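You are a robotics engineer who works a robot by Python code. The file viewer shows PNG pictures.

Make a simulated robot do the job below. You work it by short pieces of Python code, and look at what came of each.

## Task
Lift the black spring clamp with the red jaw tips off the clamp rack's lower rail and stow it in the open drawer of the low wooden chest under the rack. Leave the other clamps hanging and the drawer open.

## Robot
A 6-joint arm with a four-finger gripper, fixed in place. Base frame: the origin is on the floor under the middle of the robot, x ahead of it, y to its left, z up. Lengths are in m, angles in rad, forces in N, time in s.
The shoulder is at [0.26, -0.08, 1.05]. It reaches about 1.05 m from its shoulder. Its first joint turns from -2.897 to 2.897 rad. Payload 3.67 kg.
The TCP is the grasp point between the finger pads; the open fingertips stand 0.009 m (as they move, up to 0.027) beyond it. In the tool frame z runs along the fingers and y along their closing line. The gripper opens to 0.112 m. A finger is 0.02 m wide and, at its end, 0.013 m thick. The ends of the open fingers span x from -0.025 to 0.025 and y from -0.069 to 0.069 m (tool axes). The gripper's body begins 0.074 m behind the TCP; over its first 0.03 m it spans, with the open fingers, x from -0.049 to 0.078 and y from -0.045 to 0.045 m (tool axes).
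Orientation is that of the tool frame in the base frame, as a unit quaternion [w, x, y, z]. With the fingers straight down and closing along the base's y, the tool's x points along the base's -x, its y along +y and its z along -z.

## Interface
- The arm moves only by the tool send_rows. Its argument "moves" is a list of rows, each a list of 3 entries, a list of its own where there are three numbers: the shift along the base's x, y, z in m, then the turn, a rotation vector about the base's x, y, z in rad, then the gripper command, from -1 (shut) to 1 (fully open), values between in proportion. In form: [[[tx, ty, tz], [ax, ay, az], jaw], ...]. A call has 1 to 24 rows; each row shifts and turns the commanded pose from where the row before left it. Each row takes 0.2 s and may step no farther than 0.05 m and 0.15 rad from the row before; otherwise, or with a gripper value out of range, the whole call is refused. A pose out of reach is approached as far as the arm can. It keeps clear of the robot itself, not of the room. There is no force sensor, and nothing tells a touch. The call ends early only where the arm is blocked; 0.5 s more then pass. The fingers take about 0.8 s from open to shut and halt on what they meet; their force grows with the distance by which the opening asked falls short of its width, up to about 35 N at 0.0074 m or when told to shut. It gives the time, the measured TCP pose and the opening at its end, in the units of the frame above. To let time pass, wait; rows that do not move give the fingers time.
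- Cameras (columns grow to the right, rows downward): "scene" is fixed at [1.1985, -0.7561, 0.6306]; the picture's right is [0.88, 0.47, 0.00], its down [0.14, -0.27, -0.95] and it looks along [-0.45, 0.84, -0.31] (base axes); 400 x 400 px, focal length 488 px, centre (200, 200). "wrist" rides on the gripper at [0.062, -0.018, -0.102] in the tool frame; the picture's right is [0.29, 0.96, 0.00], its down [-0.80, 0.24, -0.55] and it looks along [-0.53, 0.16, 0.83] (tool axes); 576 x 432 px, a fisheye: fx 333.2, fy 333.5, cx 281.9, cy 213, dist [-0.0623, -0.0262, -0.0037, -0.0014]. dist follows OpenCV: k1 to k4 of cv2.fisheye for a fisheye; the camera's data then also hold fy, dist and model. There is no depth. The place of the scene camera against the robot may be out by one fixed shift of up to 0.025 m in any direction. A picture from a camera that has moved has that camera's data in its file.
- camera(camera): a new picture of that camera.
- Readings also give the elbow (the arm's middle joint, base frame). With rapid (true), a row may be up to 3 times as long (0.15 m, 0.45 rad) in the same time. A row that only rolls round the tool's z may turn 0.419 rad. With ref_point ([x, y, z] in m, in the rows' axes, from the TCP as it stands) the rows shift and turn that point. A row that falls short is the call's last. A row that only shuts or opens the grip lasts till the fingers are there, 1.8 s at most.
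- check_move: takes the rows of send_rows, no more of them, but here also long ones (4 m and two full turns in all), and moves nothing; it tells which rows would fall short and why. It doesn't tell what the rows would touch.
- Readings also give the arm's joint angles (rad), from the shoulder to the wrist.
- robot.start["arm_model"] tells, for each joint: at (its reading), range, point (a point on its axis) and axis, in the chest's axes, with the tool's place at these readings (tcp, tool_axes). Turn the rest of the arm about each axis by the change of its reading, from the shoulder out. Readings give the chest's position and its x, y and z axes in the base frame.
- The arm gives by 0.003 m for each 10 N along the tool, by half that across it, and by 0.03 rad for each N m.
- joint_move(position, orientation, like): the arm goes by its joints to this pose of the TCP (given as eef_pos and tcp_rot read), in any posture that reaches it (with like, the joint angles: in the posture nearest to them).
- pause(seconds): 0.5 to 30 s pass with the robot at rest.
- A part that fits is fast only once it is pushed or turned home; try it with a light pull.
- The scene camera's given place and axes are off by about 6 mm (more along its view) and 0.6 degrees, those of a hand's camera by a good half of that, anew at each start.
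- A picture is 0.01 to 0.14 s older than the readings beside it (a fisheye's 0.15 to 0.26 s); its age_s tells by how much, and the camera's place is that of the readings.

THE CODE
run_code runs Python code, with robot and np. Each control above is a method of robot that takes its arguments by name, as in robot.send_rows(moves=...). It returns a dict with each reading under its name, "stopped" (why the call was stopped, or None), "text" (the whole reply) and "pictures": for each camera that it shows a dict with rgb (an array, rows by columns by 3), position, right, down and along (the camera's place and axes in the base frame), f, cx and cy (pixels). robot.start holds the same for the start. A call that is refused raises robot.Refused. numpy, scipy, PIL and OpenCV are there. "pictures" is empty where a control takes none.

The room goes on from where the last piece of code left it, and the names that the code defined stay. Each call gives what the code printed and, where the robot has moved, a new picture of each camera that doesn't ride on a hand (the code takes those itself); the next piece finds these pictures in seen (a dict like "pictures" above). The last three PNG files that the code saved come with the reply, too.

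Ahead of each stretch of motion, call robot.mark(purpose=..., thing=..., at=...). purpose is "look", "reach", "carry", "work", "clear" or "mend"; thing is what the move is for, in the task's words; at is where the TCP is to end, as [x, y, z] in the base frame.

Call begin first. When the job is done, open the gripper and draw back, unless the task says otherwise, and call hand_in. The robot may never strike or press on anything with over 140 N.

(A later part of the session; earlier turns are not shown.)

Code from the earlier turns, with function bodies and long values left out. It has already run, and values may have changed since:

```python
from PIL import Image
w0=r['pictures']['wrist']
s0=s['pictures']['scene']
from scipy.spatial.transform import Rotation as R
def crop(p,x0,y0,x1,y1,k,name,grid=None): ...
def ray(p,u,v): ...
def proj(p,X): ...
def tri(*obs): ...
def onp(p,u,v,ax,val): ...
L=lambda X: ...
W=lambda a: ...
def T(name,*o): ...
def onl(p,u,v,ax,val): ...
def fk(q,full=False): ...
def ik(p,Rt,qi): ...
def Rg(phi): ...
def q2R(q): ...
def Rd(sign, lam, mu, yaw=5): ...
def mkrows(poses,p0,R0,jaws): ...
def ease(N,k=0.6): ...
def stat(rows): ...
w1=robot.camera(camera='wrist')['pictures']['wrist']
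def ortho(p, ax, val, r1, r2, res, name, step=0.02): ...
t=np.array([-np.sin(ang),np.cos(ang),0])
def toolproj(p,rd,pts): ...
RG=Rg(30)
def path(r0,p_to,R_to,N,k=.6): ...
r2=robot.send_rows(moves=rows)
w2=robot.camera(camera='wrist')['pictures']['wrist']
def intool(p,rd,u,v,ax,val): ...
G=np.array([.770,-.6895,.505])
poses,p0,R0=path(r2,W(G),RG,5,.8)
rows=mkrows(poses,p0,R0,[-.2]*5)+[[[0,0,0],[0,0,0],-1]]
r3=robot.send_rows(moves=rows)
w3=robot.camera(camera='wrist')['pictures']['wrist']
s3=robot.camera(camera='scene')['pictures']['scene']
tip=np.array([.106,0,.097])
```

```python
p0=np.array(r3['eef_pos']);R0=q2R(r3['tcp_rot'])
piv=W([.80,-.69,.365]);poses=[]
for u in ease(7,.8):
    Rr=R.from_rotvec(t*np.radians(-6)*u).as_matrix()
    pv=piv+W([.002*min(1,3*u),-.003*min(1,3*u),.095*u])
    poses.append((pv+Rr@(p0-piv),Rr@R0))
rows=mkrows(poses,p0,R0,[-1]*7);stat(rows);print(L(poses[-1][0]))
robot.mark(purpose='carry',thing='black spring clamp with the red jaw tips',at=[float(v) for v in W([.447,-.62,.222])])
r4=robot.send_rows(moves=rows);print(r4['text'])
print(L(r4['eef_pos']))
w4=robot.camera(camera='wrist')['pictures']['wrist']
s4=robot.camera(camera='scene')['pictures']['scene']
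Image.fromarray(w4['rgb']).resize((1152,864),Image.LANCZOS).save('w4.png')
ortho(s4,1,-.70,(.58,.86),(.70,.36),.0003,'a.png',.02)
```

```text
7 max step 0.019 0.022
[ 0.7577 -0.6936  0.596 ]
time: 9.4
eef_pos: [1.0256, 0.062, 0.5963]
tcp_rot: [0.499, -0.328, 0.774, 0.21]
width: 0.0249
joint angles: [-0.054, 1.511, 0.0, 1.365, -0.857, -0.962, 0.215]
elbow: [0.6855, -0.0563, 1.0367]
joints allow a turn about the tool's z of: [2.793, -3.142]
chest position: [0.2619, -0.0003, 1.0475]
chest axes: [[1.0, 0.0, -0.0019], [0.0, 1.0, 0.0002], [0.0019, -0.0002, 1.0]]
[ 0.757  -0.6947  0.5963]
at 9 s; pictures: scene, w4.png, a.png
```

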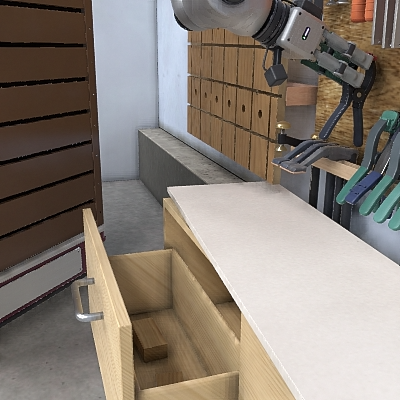

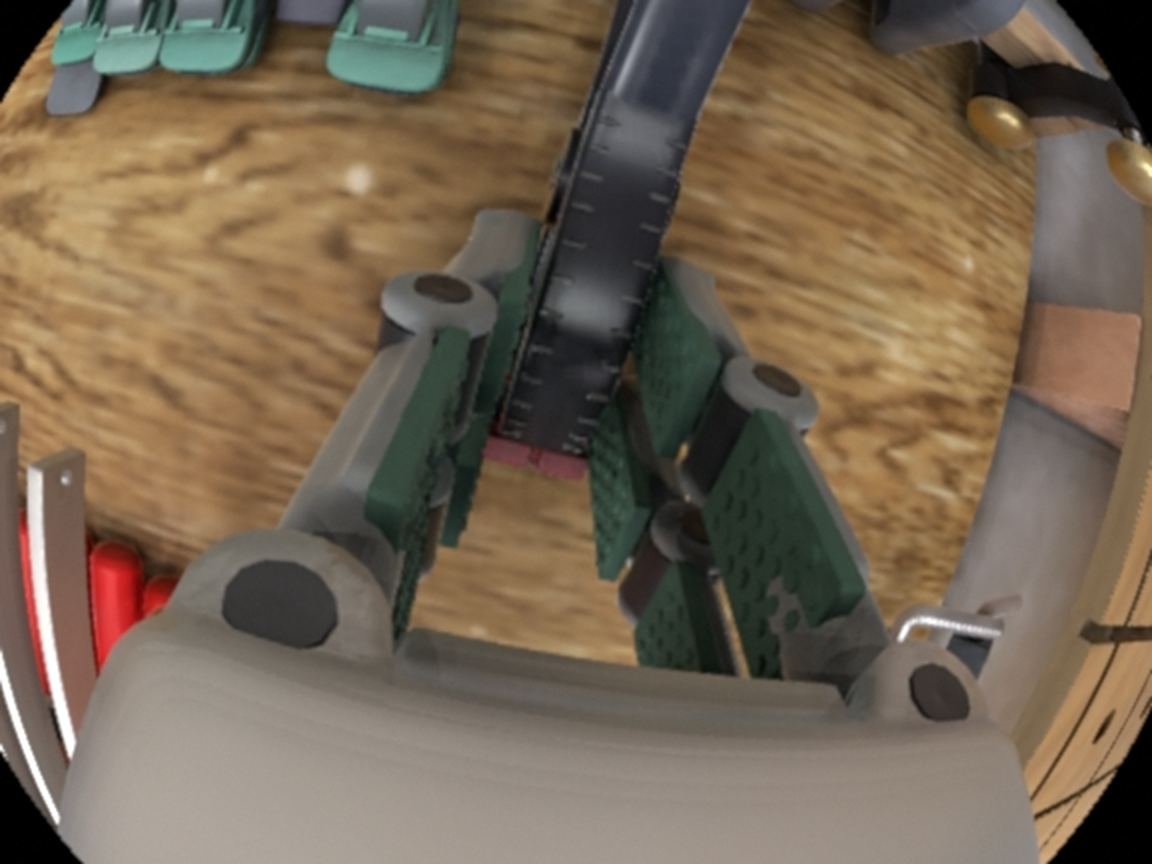

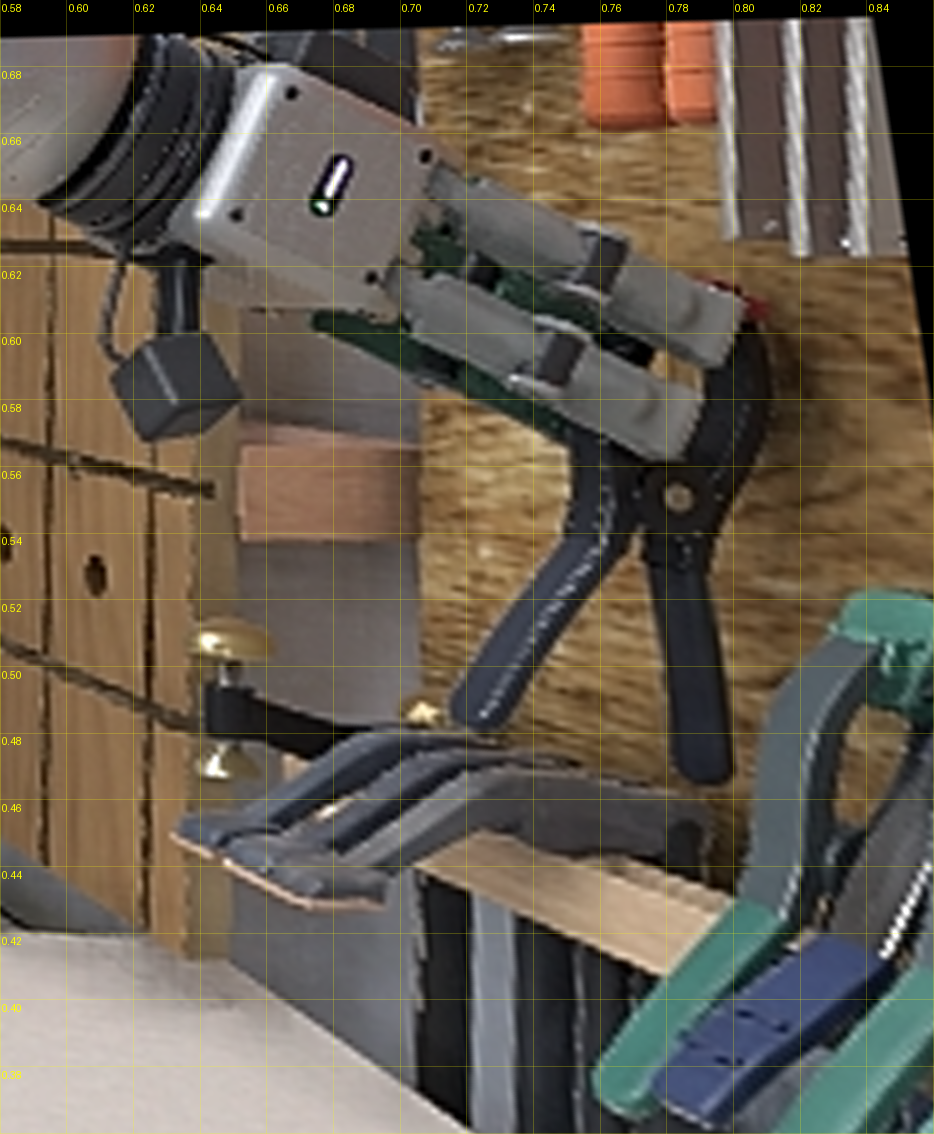

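```python
q4=np.array(r4['joint angles']);p0=np.array(r4['eef_pos']);R0=q2R(r4['tcp_rot'])
RD=Rd(1,18,7,0)
qa,_=ik(p0,R0,q4)
qb,_=ik(W([.60,-.70,.61]),Rg(32),qa)
qc,e=ik(W([.42,-.63,.60]),RD,np.array([0,1.2,0,1.8,.3,-.7,.6]));print(qc.round(2),e)
H=np.array([.428,-.605,.39])
qd,e=ik(W(H),RD,qc);print(qd.round(2),e)
def bez(Q,u): return (1-u)**3*Q[0]+3*u*(1-u)**2*Q[1]+3*u*u*(1-u)*Q[2]+u**3*Q[3]
Q=[qa,qb,qc,qd]
us=np.linspace(0,1,200);F=[fk(bez(Q,u)) for u in us]
ds=[0]+[np.hypot(np.linalg.norm(F[i+1][0]-F[i][0])/.05,np.linalg.norm(R.from_matrix(F[i+1][1]@F[i][1].T).as_rotvec())/.15) for i in range(199)]
S=np.cumsum(ds);print(S[-1])
N=22;poses=[]
for v in ease(N,.5):
    u=np.interp(v*S[-1],S,us);p,Rm=fk(bez(Q,u));Rm=R.from_matrix(Rm).as_matrix();poses.append((p,Rm))
    print(L(p),'far tip',L(p+Rm@[.105,0,.09]),'near tip',L(p+Rm@[.118,0,.015]),bez(Q,u)[4:].round(2))
rows=mkrows(poses,p0,R0,[-1]*N);stat(rows)
print(robot.check_move(moves=rows)['text'])
```

```text
[-0.08  1.12  0.    2.01  0.51 -0.32  0.36] 7.90619197770245e-10
[-0.15  1.62  0.    1.61  0.45 -0.42  0.5 ] 8.975486822767445e-14
15.43471353417998
[ 0.7394 -0.6994  0.5963] far tip [ 0.7754 -0.7001  0.4628] near tip [ 0.7021 -0.6993  0.4834] [-0.86 -0.96  0.2 ]
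[ 0.72   -0.7052  0.5964] far tip [ 0.7526 -0.7059  0.462 ] near tip [ 0.6799 -0.7036  0.4844] [-0.86 -0.95  0.18]
[ 0.7    -0.7117  0.5962] far tip [ 0.7286 -0.712   0.4609] near tip [ 0.6567 -0.707   0.4855] [-0.83 -0.94  0.17]
[ 0.6801 -0.7183  0.5954] far tip [ 0.7042 -0.7175  0.4592] near tip [ 0.6336 -0.7091  0.4863] [-0.78 -0.92  0.17]
[ 0.6603 -0.7245  0.5938] far tip [ 0.6795 -0.7219  0.4568] near tip [ 0.6106 -0.7094  0.4868] [-0.73 -0.89  0.17]
[ 0.6404 -0.7297  0.5912] far tip [ 0.6545 -0.7243  0.4537] near tip [ 0.588  -0.7075  0.4867] [-0.65 -0.86  0.17]
[ 0.6201 -0.7333  0.5876] far tip [ 0.6294 -0.7243  0.4499] near tip [ 0.5659 -0.7031  0.4861] [-0.57 -0.82  0.18]
[ 0.5996 -0.735   0.5829] far tip [ 0.6044 -0.7213  0.4454] near tip [ 0.5446 -0.6959  0.485 ] [-0.49 -0.78  0.19]
[ 0.5789 -0.7344  0.5773] far tip [ 0.58   -0.7152  0.4403] near tip [ 0.5244 -0.6859  0.4833] [-0.39 -0.74  0.2 ]
[ 0.5585 -0.7313  0.5706] far tip [ 0.5566 -0.7059  0.4347] near tip [ 0.5059 -0.6732  0.4811] [-0.3  -0.7   0.22]
[ 0.5387 -0.7255  0.563 ] far tip [ 0.5351 -0.6935  0.4285] near tip [ 0.4895 -0.6582  0.4782] [-0.2  -0.65  0.24]
[ 0.52   -0.7173  0.5544] far tip [ 0.5157 -0.6785  0.4217] near tip [ 0.4755 -0.6412  0.4745] [-0.1  -0.61  0.27]
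[ 0.5028 -0.7069  0.5447] far tip [ 0.499  -0.6615  0.4141] near tip [ 0.4642 -0.6229  0.4697] [-0.01 -0.57  0.29]
[ 0.4874 -0.6947  0.5337] far tip [ 0.4851 -0.6431  0.4054] near tip [ 0.4556 -0.604   0.4636] [ 0.08 -0.53  0.32]
[ 0.474  -0.6813  0.5212] far tip [ 0.4741 -0.6242  0.3953] near tip [ 0.4494 -0.585   0.4557] [ 0.17 -0.5   0.34]
[ 0.4627 -0.6672  0.5069] far tip [ 0.4657 -0.6054  0.3832] near tip [ 0.4455 -0.5667  0.4456] [ 0.25 -0.47  0.37]
[ 0.4533 -0.6532  0.4905] far tip [ 0.4595 -0.5876  0.3689] near tip [ 0.4432 -0.5496  0.4329] [ 0.32 -0.44  0.4 ]
[ 0.4458 -0.6399  0.4718] far tip [ 0.4549 -0.5715  0.352 ] near tip [ 0.4419 -0.5343  0.4171] [ 0.37 -0.43  0.42]
[ 0.4398 -0.628   0.4511] far tip [ 0.4514 -0.5577  0.3326] near tip [ 0.4407 -0.5212  0.3985] [ 0.42 -0.41  0.45]
[ 0.435  -0.6181  0.4293] far tip [ 0.4482 -0.5467  0.3116] near tip [ 0.4391 -0.5108  0.3781] [ 0.44 -0.41  0.47]
[ 0.4311 -0.6105  0.4084] far tip [ 0.4452 -0.5386  0.2911] near tip [ 0.4368 -0.503   0.3578] [ 0.45 -0.41  0.49]
[ 0.428 -0.605  0.39 ] far tip [ 0.4424 -0.533   0.2728] near tip [ 0.4342 -0.4974  0.3396] [ 0.45 -0.42  0.5 ]
22 max step 0.025 0.118
every row is in reach
at 9 s; pictures: scene
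```

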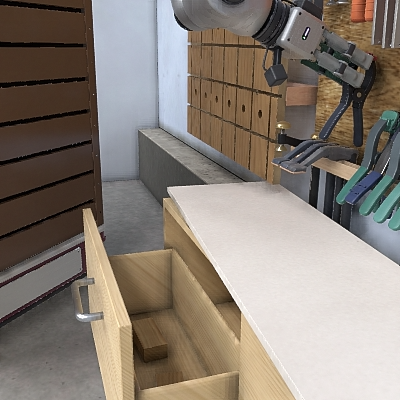

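```python
r5=robot.send_rows(moves=rows);print(r5['text'])
print(L(r5['eef_pos']),R.from_matrix(q2R(r5['tcp_rot'])@RD.T).as_rotvec())
w5=robot.camera(camera='wrist')['pictures']['wrist']
s5=robot.camera(camera='scene')['pictures']['scene']
Image.fromarray(w5['rgb']).resize((1152,864),Image.LANCZOS).save('w5.png')
crop(s5,40,60,300,400,3,'a.png',20)
ortho(w5,2,.093,(-.40,-.92),(.60,.30),.0005,'b.png',.02)
```

```text
time: 14.2
eef_pos: [0.7305, -0.1127, 0.3892]
tcp_rot: [0.174, 0.376, 0.91, -0.001]
width: 0.0249
joint angles: [-0.157, 1.623, 0.0, 1.632, 0.428, -0.452, 0.524]
elbow: [0.6767, -0.015, 0.9882]
joints allow a turn about the tool's z of: [2.443, -3.491]
chest position: [0.2618, -0.0002, 1.0476]
chest axes: [[1.0, 0.0, -0.0018], [0.0, 1.0, 0.0002], [0.0018, -0.0002, 1.0]]
[ 0.4264 -0.6038  0.3892] [-0.00285951 -0.01344174  0.00413204]
at 14 s; pictures: scene, w5.png, a.png, b.png
```

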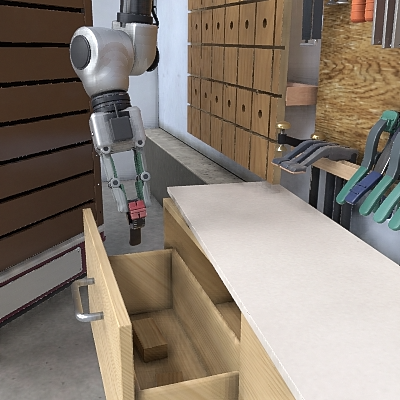

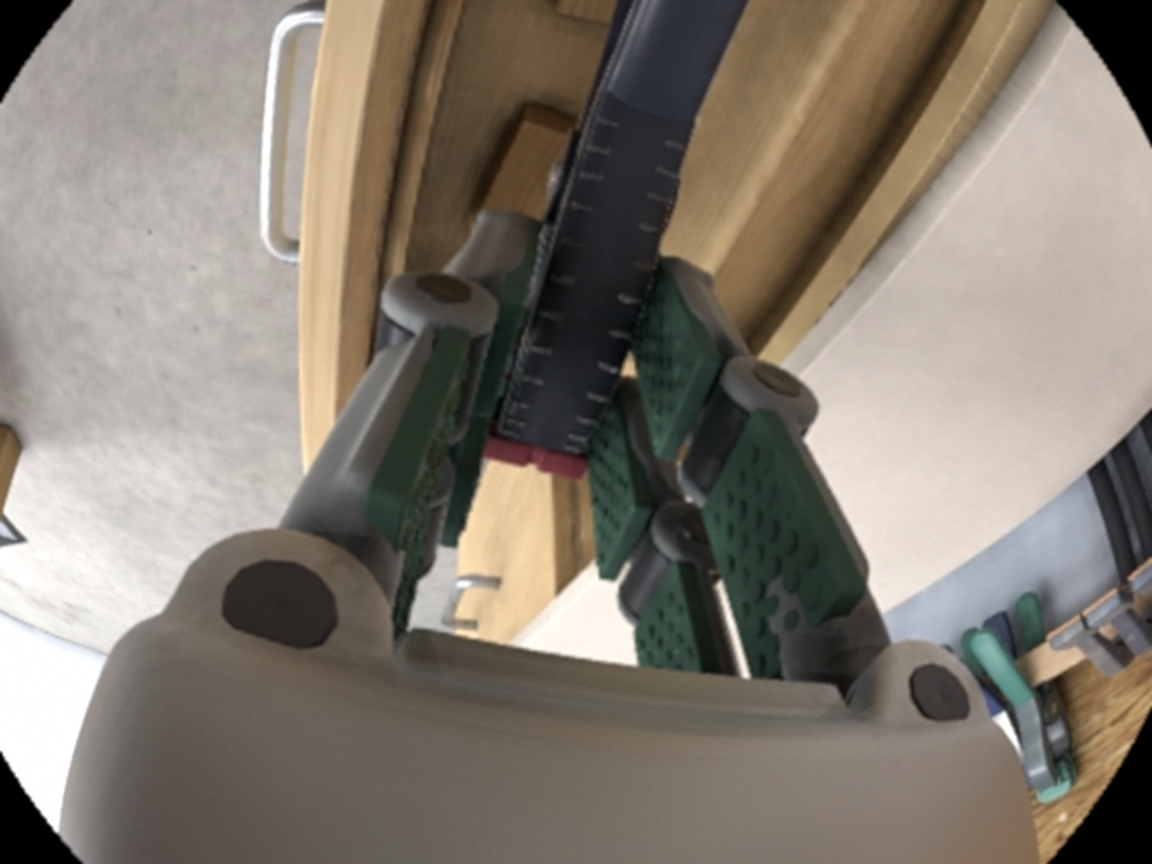

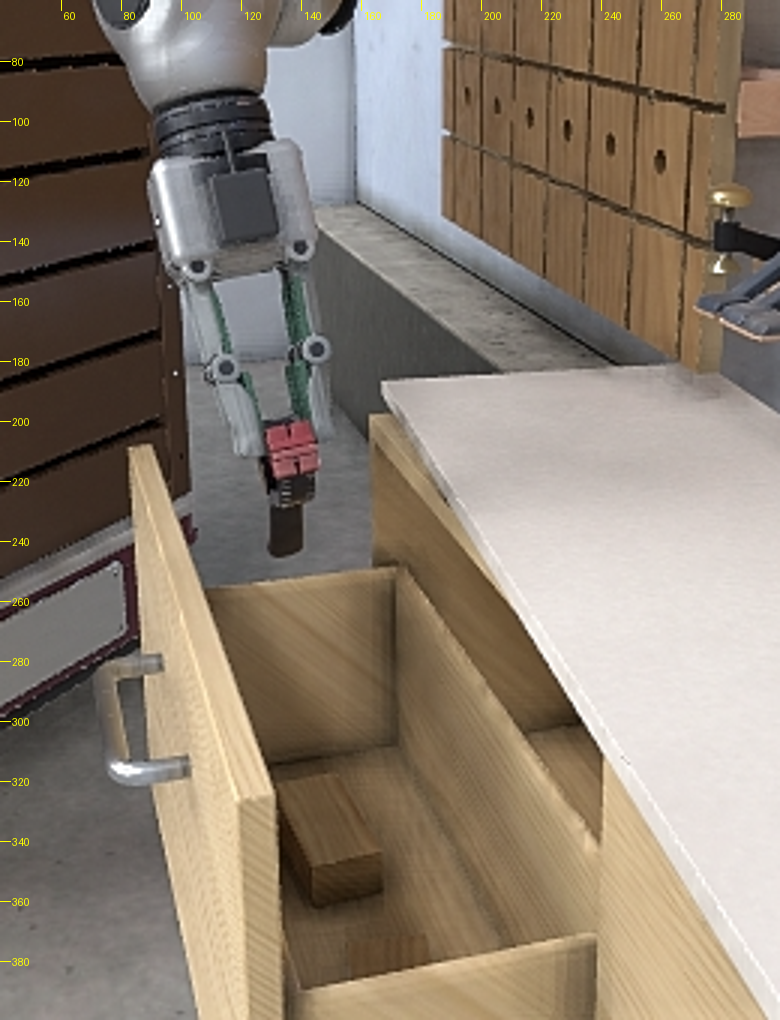

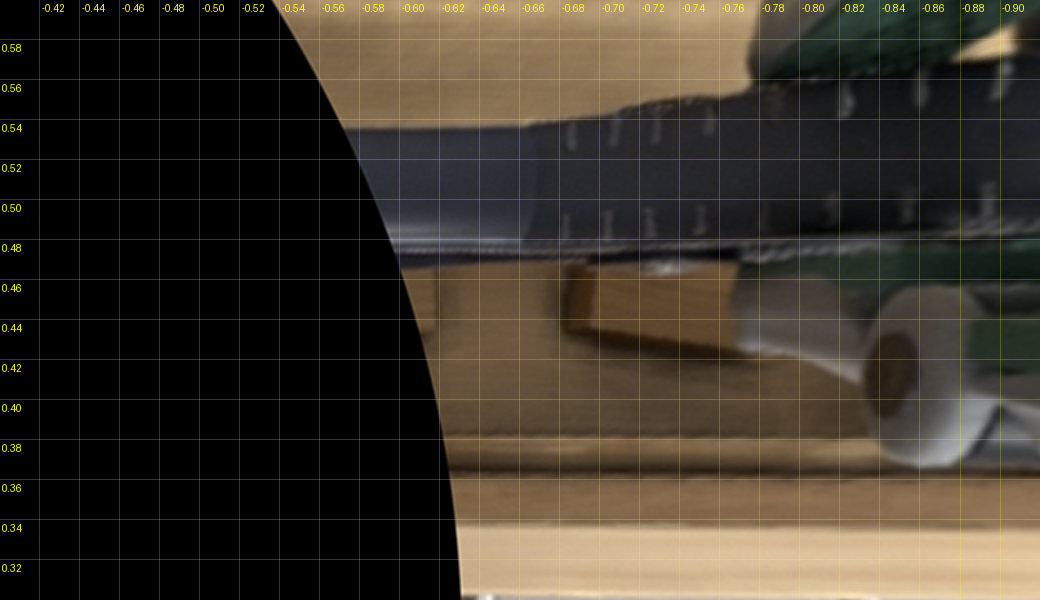

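```python
T('block1 near front top',(w0,212,38),(w5,278,7))
T('block1 near front top s',(s0,143,348),(w5,278,7))
T('block2 far front top',(w0,178,60),(w5,260,61))
T('block2 far front top s',(s0,155,373),(w5,260,61))
T('block2 far front bottom',(w0,183,58.5),(w5,264,51))
print('front panel inner top',[onl(w5,*uv,2,.311) for uv in [(190,5),(176,90),(170,170)]])
print('carcass edge',[onl(w5,*uv,2,.31) for uv in [(492,2),(440,85),(378,178)]])
print('far tip',[onl(s5,135,244,1,b) for b in (-.525,-.54)], 'model',L(np.array(r5['eef_pos'])+q2R(r5['tcp_rot'])@[.105,0,.09]),toolproj(s5,r5,[[.105,0,.09]]))
p0=np.array(r5['eef_pos']);R0=q2R(r5['tcp_rot'])
for tgt in ([.443,-.60,.222],[.443,-.60,.218],[.443,-.60,.214],[.443,-.60,.208]):
    poses,_,_=path(r5,W(tgt),RD,10,.8)
    print(tgt,robot.check_move(moves=mkrows(poses,p0,R0,[-1]*10))['text'], ik(W(tgt),RD,r5['joint angles']))
```

```text
block1 near front top [ 0.4378 -0.6233  0.0772] [0.0007, 0.0007]
block1 near front top s [ 0.4321 -0.6186  0.094 ] [0.0037, 0.0037]
block2 far front top [ 0.437  -0.704   0.0783] [0.0005, 0.0005]
block2 far front top s [ 0.4341 -0.6963  0.0943] [0.001, 0.001]
block2 far front bottom [ 0.44   -0.7003  0.0541] [0.0007, 0.0007]
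front panel inner top [array([ 0.3725, -0.5631,  0.311 ]), array([ 0.3723, -0.6149,  0.311 ]), array([ 0.3724, -0.6798,  0.311 ])]
carcass edge [array([ 0.5169, -0.4978,  0.31  ]), array([ 0.5139, -0.5686,  0.31  ]), array([ 0.5142, -0.6536,  0.31  ])]
far tip [array([ 0.4382, -0.525 ,  0.2626]), array([ 0.4356, -0.54  ,  0.269 ])] model [ 0.4413 -0.533   0.2713] [[137.20730455 241.1343693 ]]
[0.443, -0.6, 0.222] every row is in reach (array([-0.12537582,  2.05069775,  0.        ,  0.9161244 ,  0.96956453,
       -0.20543094, -0.07140184]), np.float64(1.1556788430813027e-10))
[0.443, -0.6, 0.218] every row is in reach (array([-0.12075516,  2.05948998,  0.        ,  0.89823421,  1.00099622,
       -0.19910178, -0.10807817]), np.float64(0.0010798395906378836))
[0.443, -0.6, 0.214] would fall short: row 10 (row 10: joint 2 at its end (1 is at the shoulder); short by 0.003 m and 0.0 rad; another posture of the arm reaches the last pose) (array([-0.11939554,  2.05949   ,  0.        ,  0.89763945,  1.00634186,
       -0.19640141, -0.11470306]), np.float64(0.00498356372790932))
[0.443, -0.6, 0.208] would fall short: row 10 (row 10: joint 2 at its end (1 is at the shoulder); short by 0.009 m and 0.0 rad; no clear posture reaches the last pose from here; it does with the tool turned by [0.175, 0.192, 0.035] rad about the base axes) (array([-0.11730798,  2.05949   ,  0.        ,  0.89669512,  1.01491011,
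       -0.19239228, -0.12523918]), np.float64(0.010841062541212827))
at 14 s; pictures: scene
```

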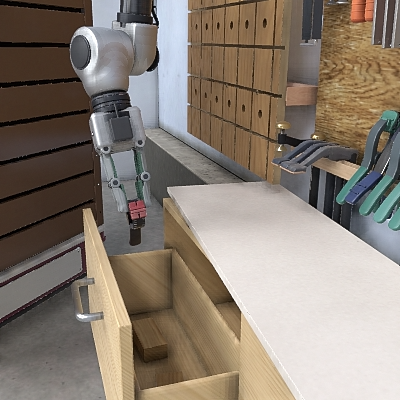

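```python
PL=np.array([.446,-.608,.2185])
robot.mark(purpose='carry',thing='black spring clamp with the red jaw tips',at=[float(v) for v in W(PL)])
poses,p0,R0=path(r5,W(PL),RD,9,.85)
rows=mkrows(poses,p0,R0,[-1]*9);stat(rows)
r6=robot.send_rows(moves=rows);print(r6['text'])
print(L(r6['eef_pos']),R.from_matrix(q2R(r6['tcp_rot'])@RD.T).as_rotvec(),'tip',L(np.array(r6['eef_pos'])+q2R(r6['tcp_rot'])@[.105,0,.094]))
w6=robot.camera(camera='wrist')['pictures']['wrist']
s6=robot.camera(camera='scene')['pictures']['scene']
Image.fromarray(w6['rgb']).resize((1152,864),Image.LANCZOS).save('w6.png')
crop(s6,60,180,260,400,5,'a.png',20)
```

```text
9 max step 0.028 0.002
time: 16.5
eef_pos: [0.7486, -0.1004, 0.2186]
tcp_rot: [0.164, 0.381, 0.91, -0.004]
width: 0.0242
joint angles: [-0.087, 2.058, 0.0, 0.857, 1.185, -0.171, -0.323]
elbow: [0.6131, -0.0475, 0.8148]
joints allow a turn about the tool's z of: [3.316, -2.793]
chest position: [0.2617, -0.0003, 1.0476]
chest axes: [[1.0, 0.0001, -0.0017], [-0.0001, 1.0, 0.0003], [0.0017, -0.0003, 1.0]]
[ 0.4478 -0.6082  0.2186] [ 0.00091468  0.00701221 -0.00602871] tip [ 0.4626 -0.5368  0.098 ]
at 16 s; pictures: scene, w6.png, a.png
```

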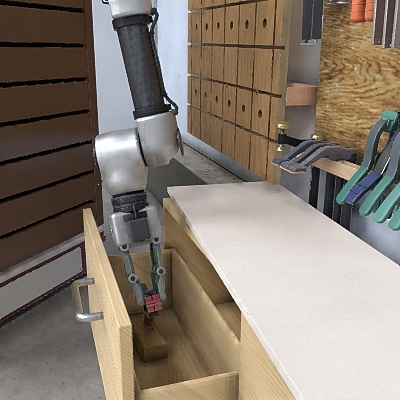

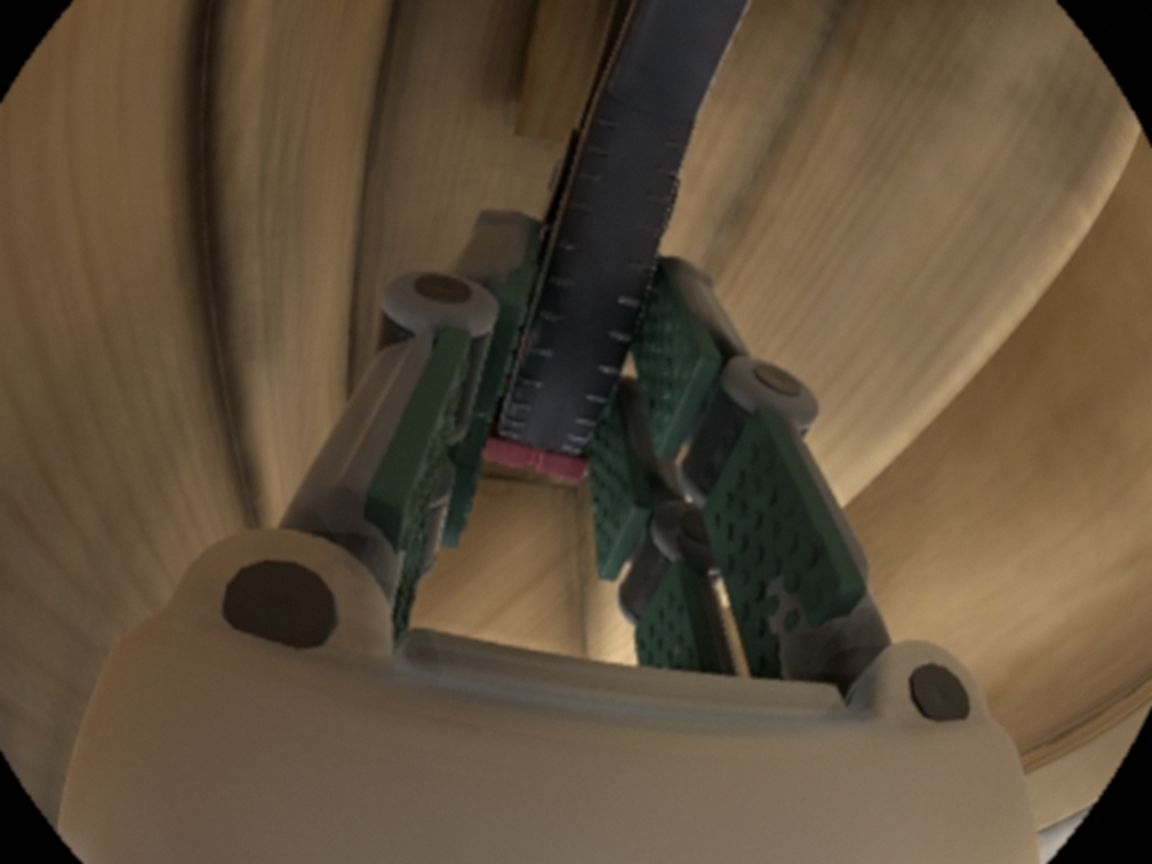

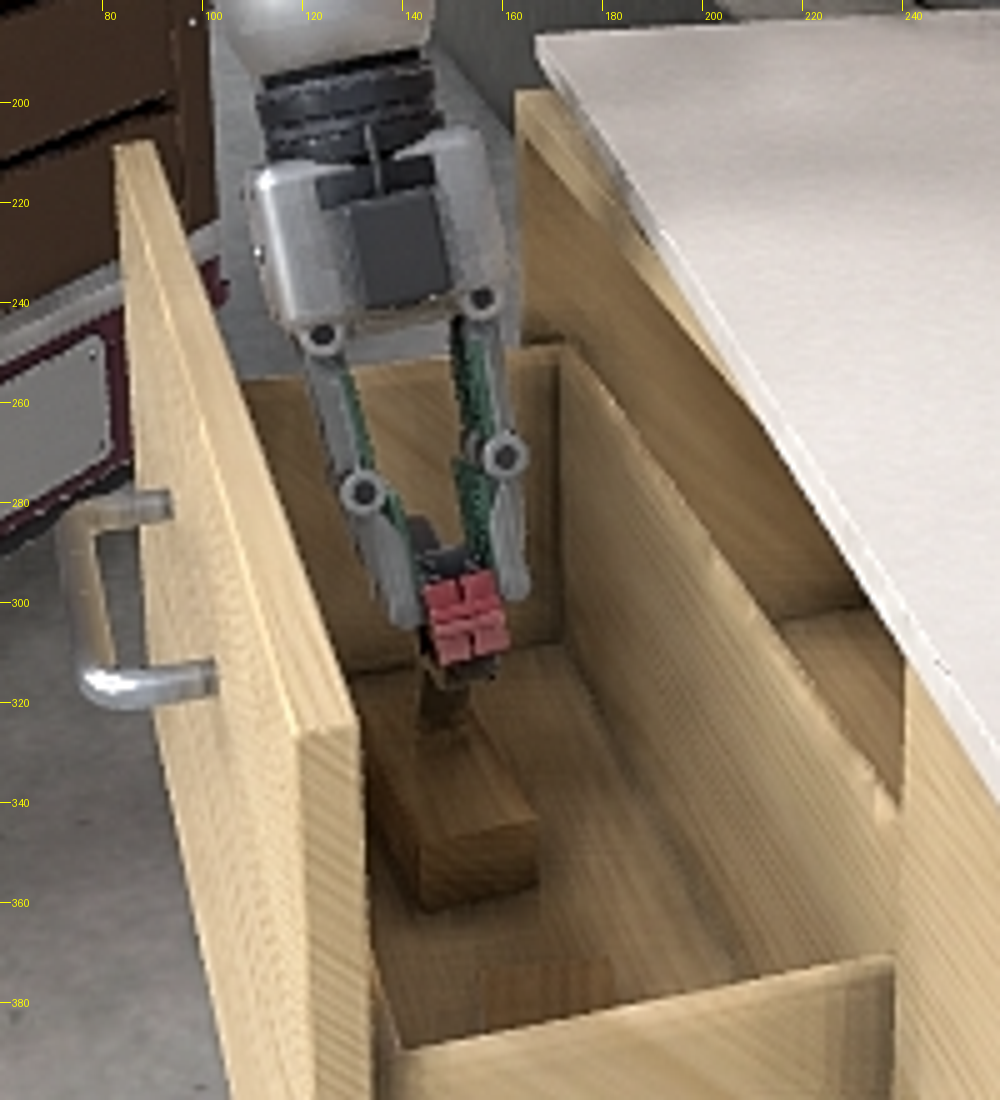

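```python
robot.mark(purpose='clear',thing='black spring clamp with the red jaw tips',at=[float(v) for v in W([.42,-.60,.50])])
Z=[0,0,0]
r7=robot.send_rows(moves=[[Z,Z,-.48],[Z,Z,-.25]]);print(r7['text'])
w7=robot.camera(camera='wrist')['pictures']['wrist']
s7=robot.camera(camera='scene')['pictures']['scene']
Image.fromarray(w7['rgb']).resize((1152,864),Image.LANCZOS).save('w7.png')
crop(s7,60,180,260,400,5,'a.png',20)
```

```text
time: 17.8
eef_pos: [0.7475, -0.1014, 0.2186]
tcp_rot: [0.164, 0.381, 0.91, -0.004]
width: 0.0425
joint angles: [-0.084, 2.061, 0.0, 0.852, 1.204, -0.169, -0.347]
elbow: [0.612, -0.0525, 0.8123]
joints allow a turn about the tool's z of: [3.316, -2.793]
chest position: [0.2617, -0.0003, 1.0476]
chest axes: [[1.0, 0.0, -0.0017], [0.0, 1.0, 0.0003], [0.0017, -0.0003, 1.0]]
at 18 s; pictures: scene, w7.png, a.png
```

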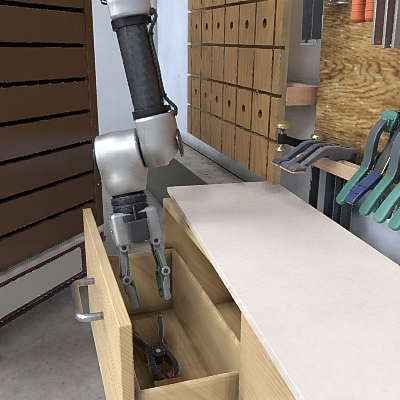

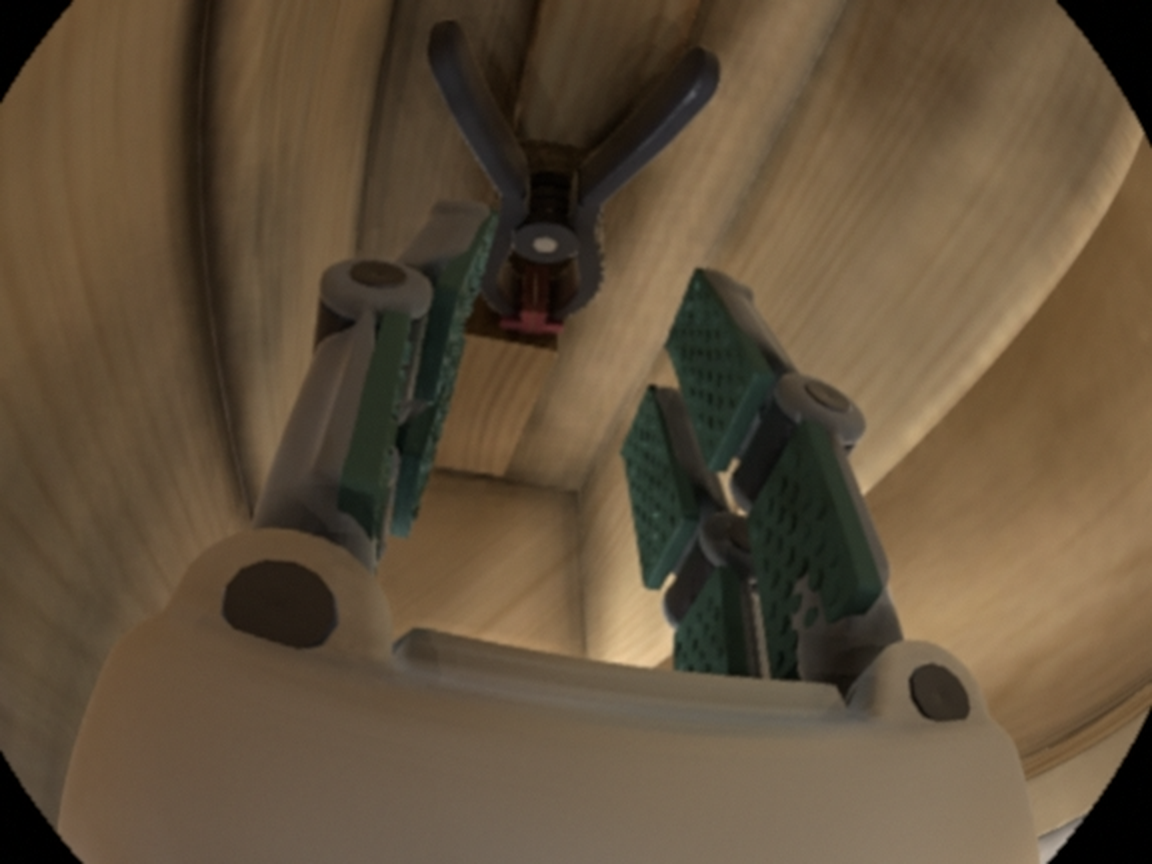

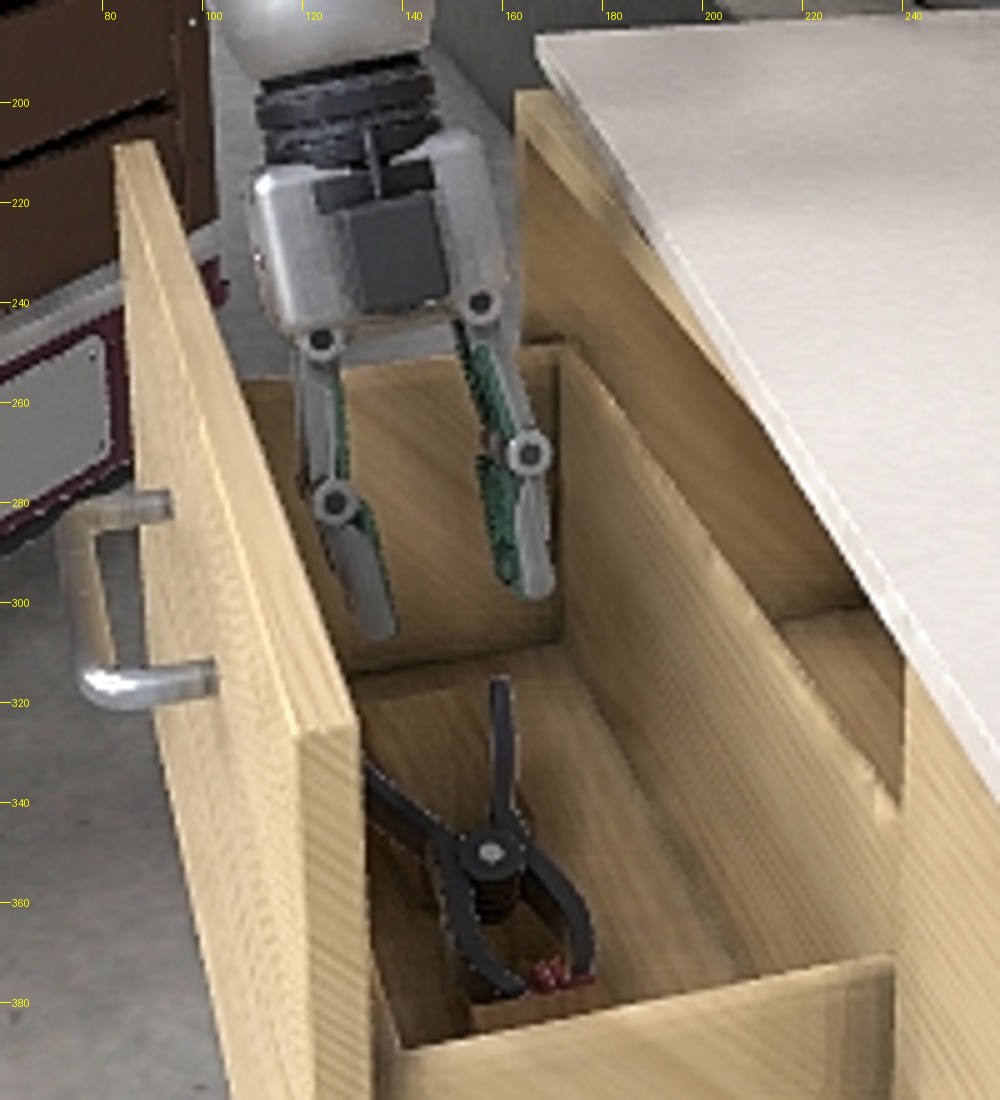

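```python
E=np.array([.425,-.60,.50])
robot.mark(purpose='clear',thing='black spring clamp with the red jaw tips',at=[float(v) for v in W(E)])
poses,p0,R0=path(r7,W(E),RD,10,.7)
rows=mkrows(poses,p0,R0,[-.25]*6+[.2,.7,1,1]);stat(rows)
r8=robot.send_rows(moves=rows);print(r8['text'])
w8=robot.camera(camera='wrist')['pictures']['wrist']
s8=robot.camera(camera='scene')['pictures']['scene']
Image.fromarray(w8['rgb']).resize((1152,864),Image.LANCZOS).save('w8.png')
a=np.hstack([s0['rgb'],s8['rgb']]);Image.fromarray(a).resize((1600,800),Image.LANCZOS).save('a.png')
ortho(w8,2,.088,(-.40,-.92),(.60,.30),.0005,'b.png',.02)
```

```text
10 max step 0.039 0.001
time: 20.3
eef_pos: [0.728, -0.1112, 0.5003]
tcp_rot: [0.169, 0.376, 0.911, -0.003]
width: 0.112
joint angles: [-0.159, 1.361, 0.0, 1.901, 0.433, -0.447, 0.52]
elbow: [0.6787, -0.01, 1.0988]
joints allow a turn about the tool's z of: [2.443, -3.491]
chest position: [0.2617, -0.0002, 1.0476]
chest axes: [[1.0, 0.0, -0.0017], [0.0, 1.0, 0.0002], [0.0017, -0.0002, 1.0]]
at 20 s; pictures: scene, w8.png, a.png, b.png
```

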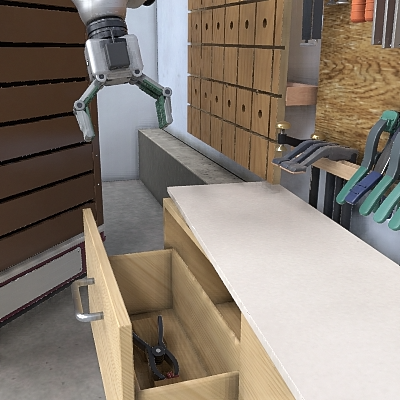

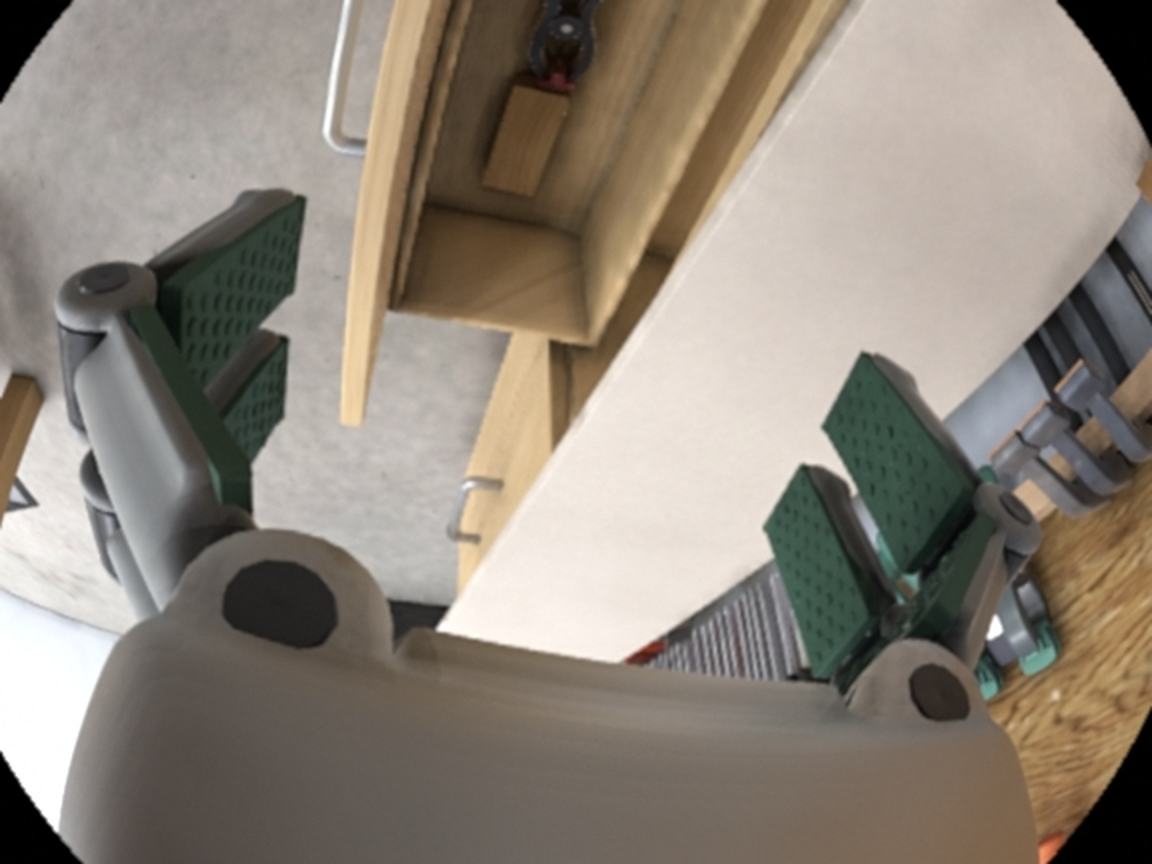

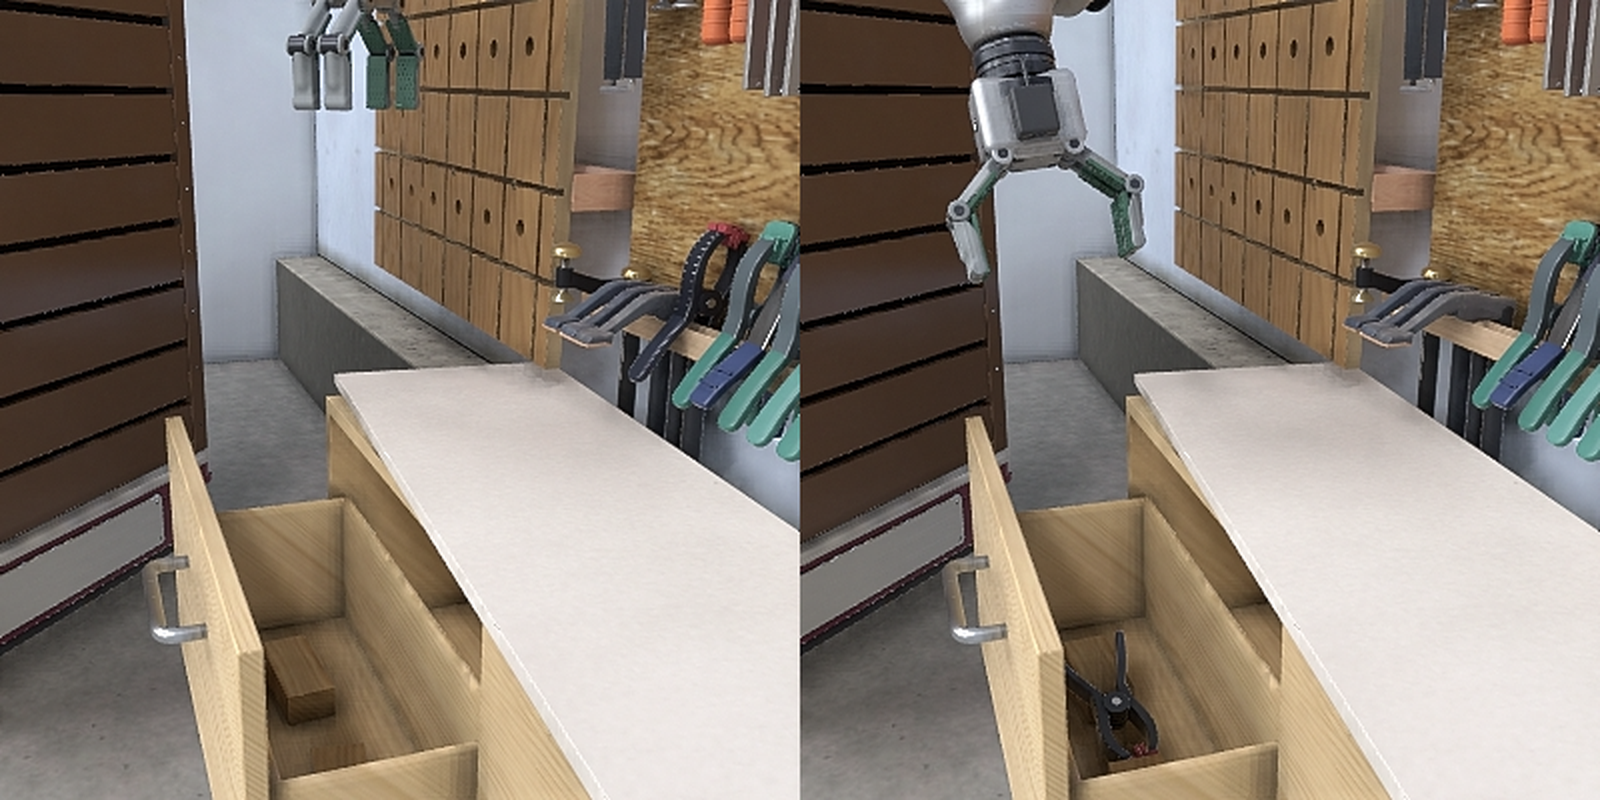

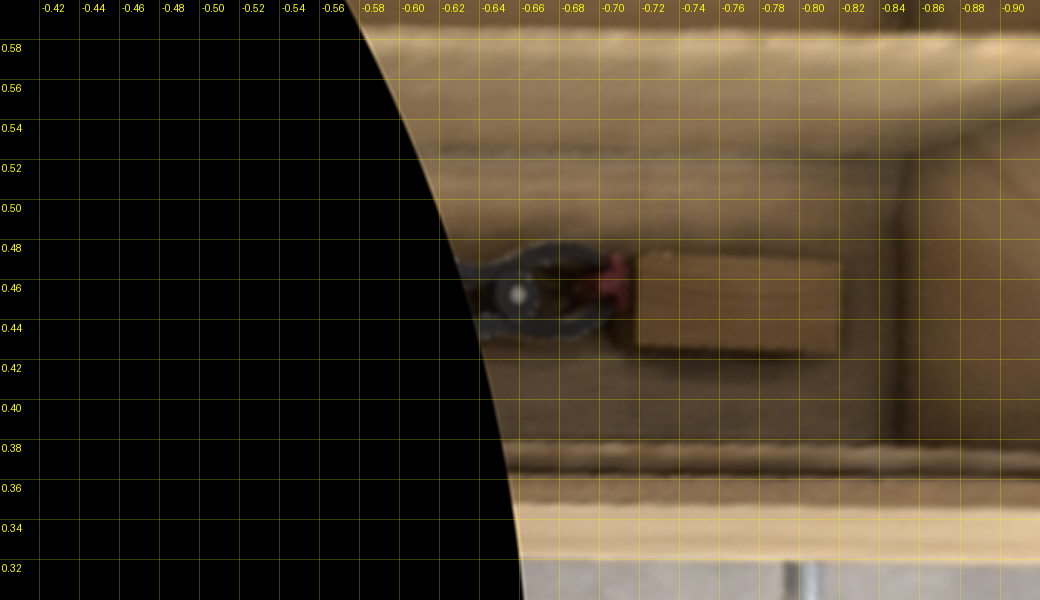

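Request:
hand_in()

```text
Handed in.
```

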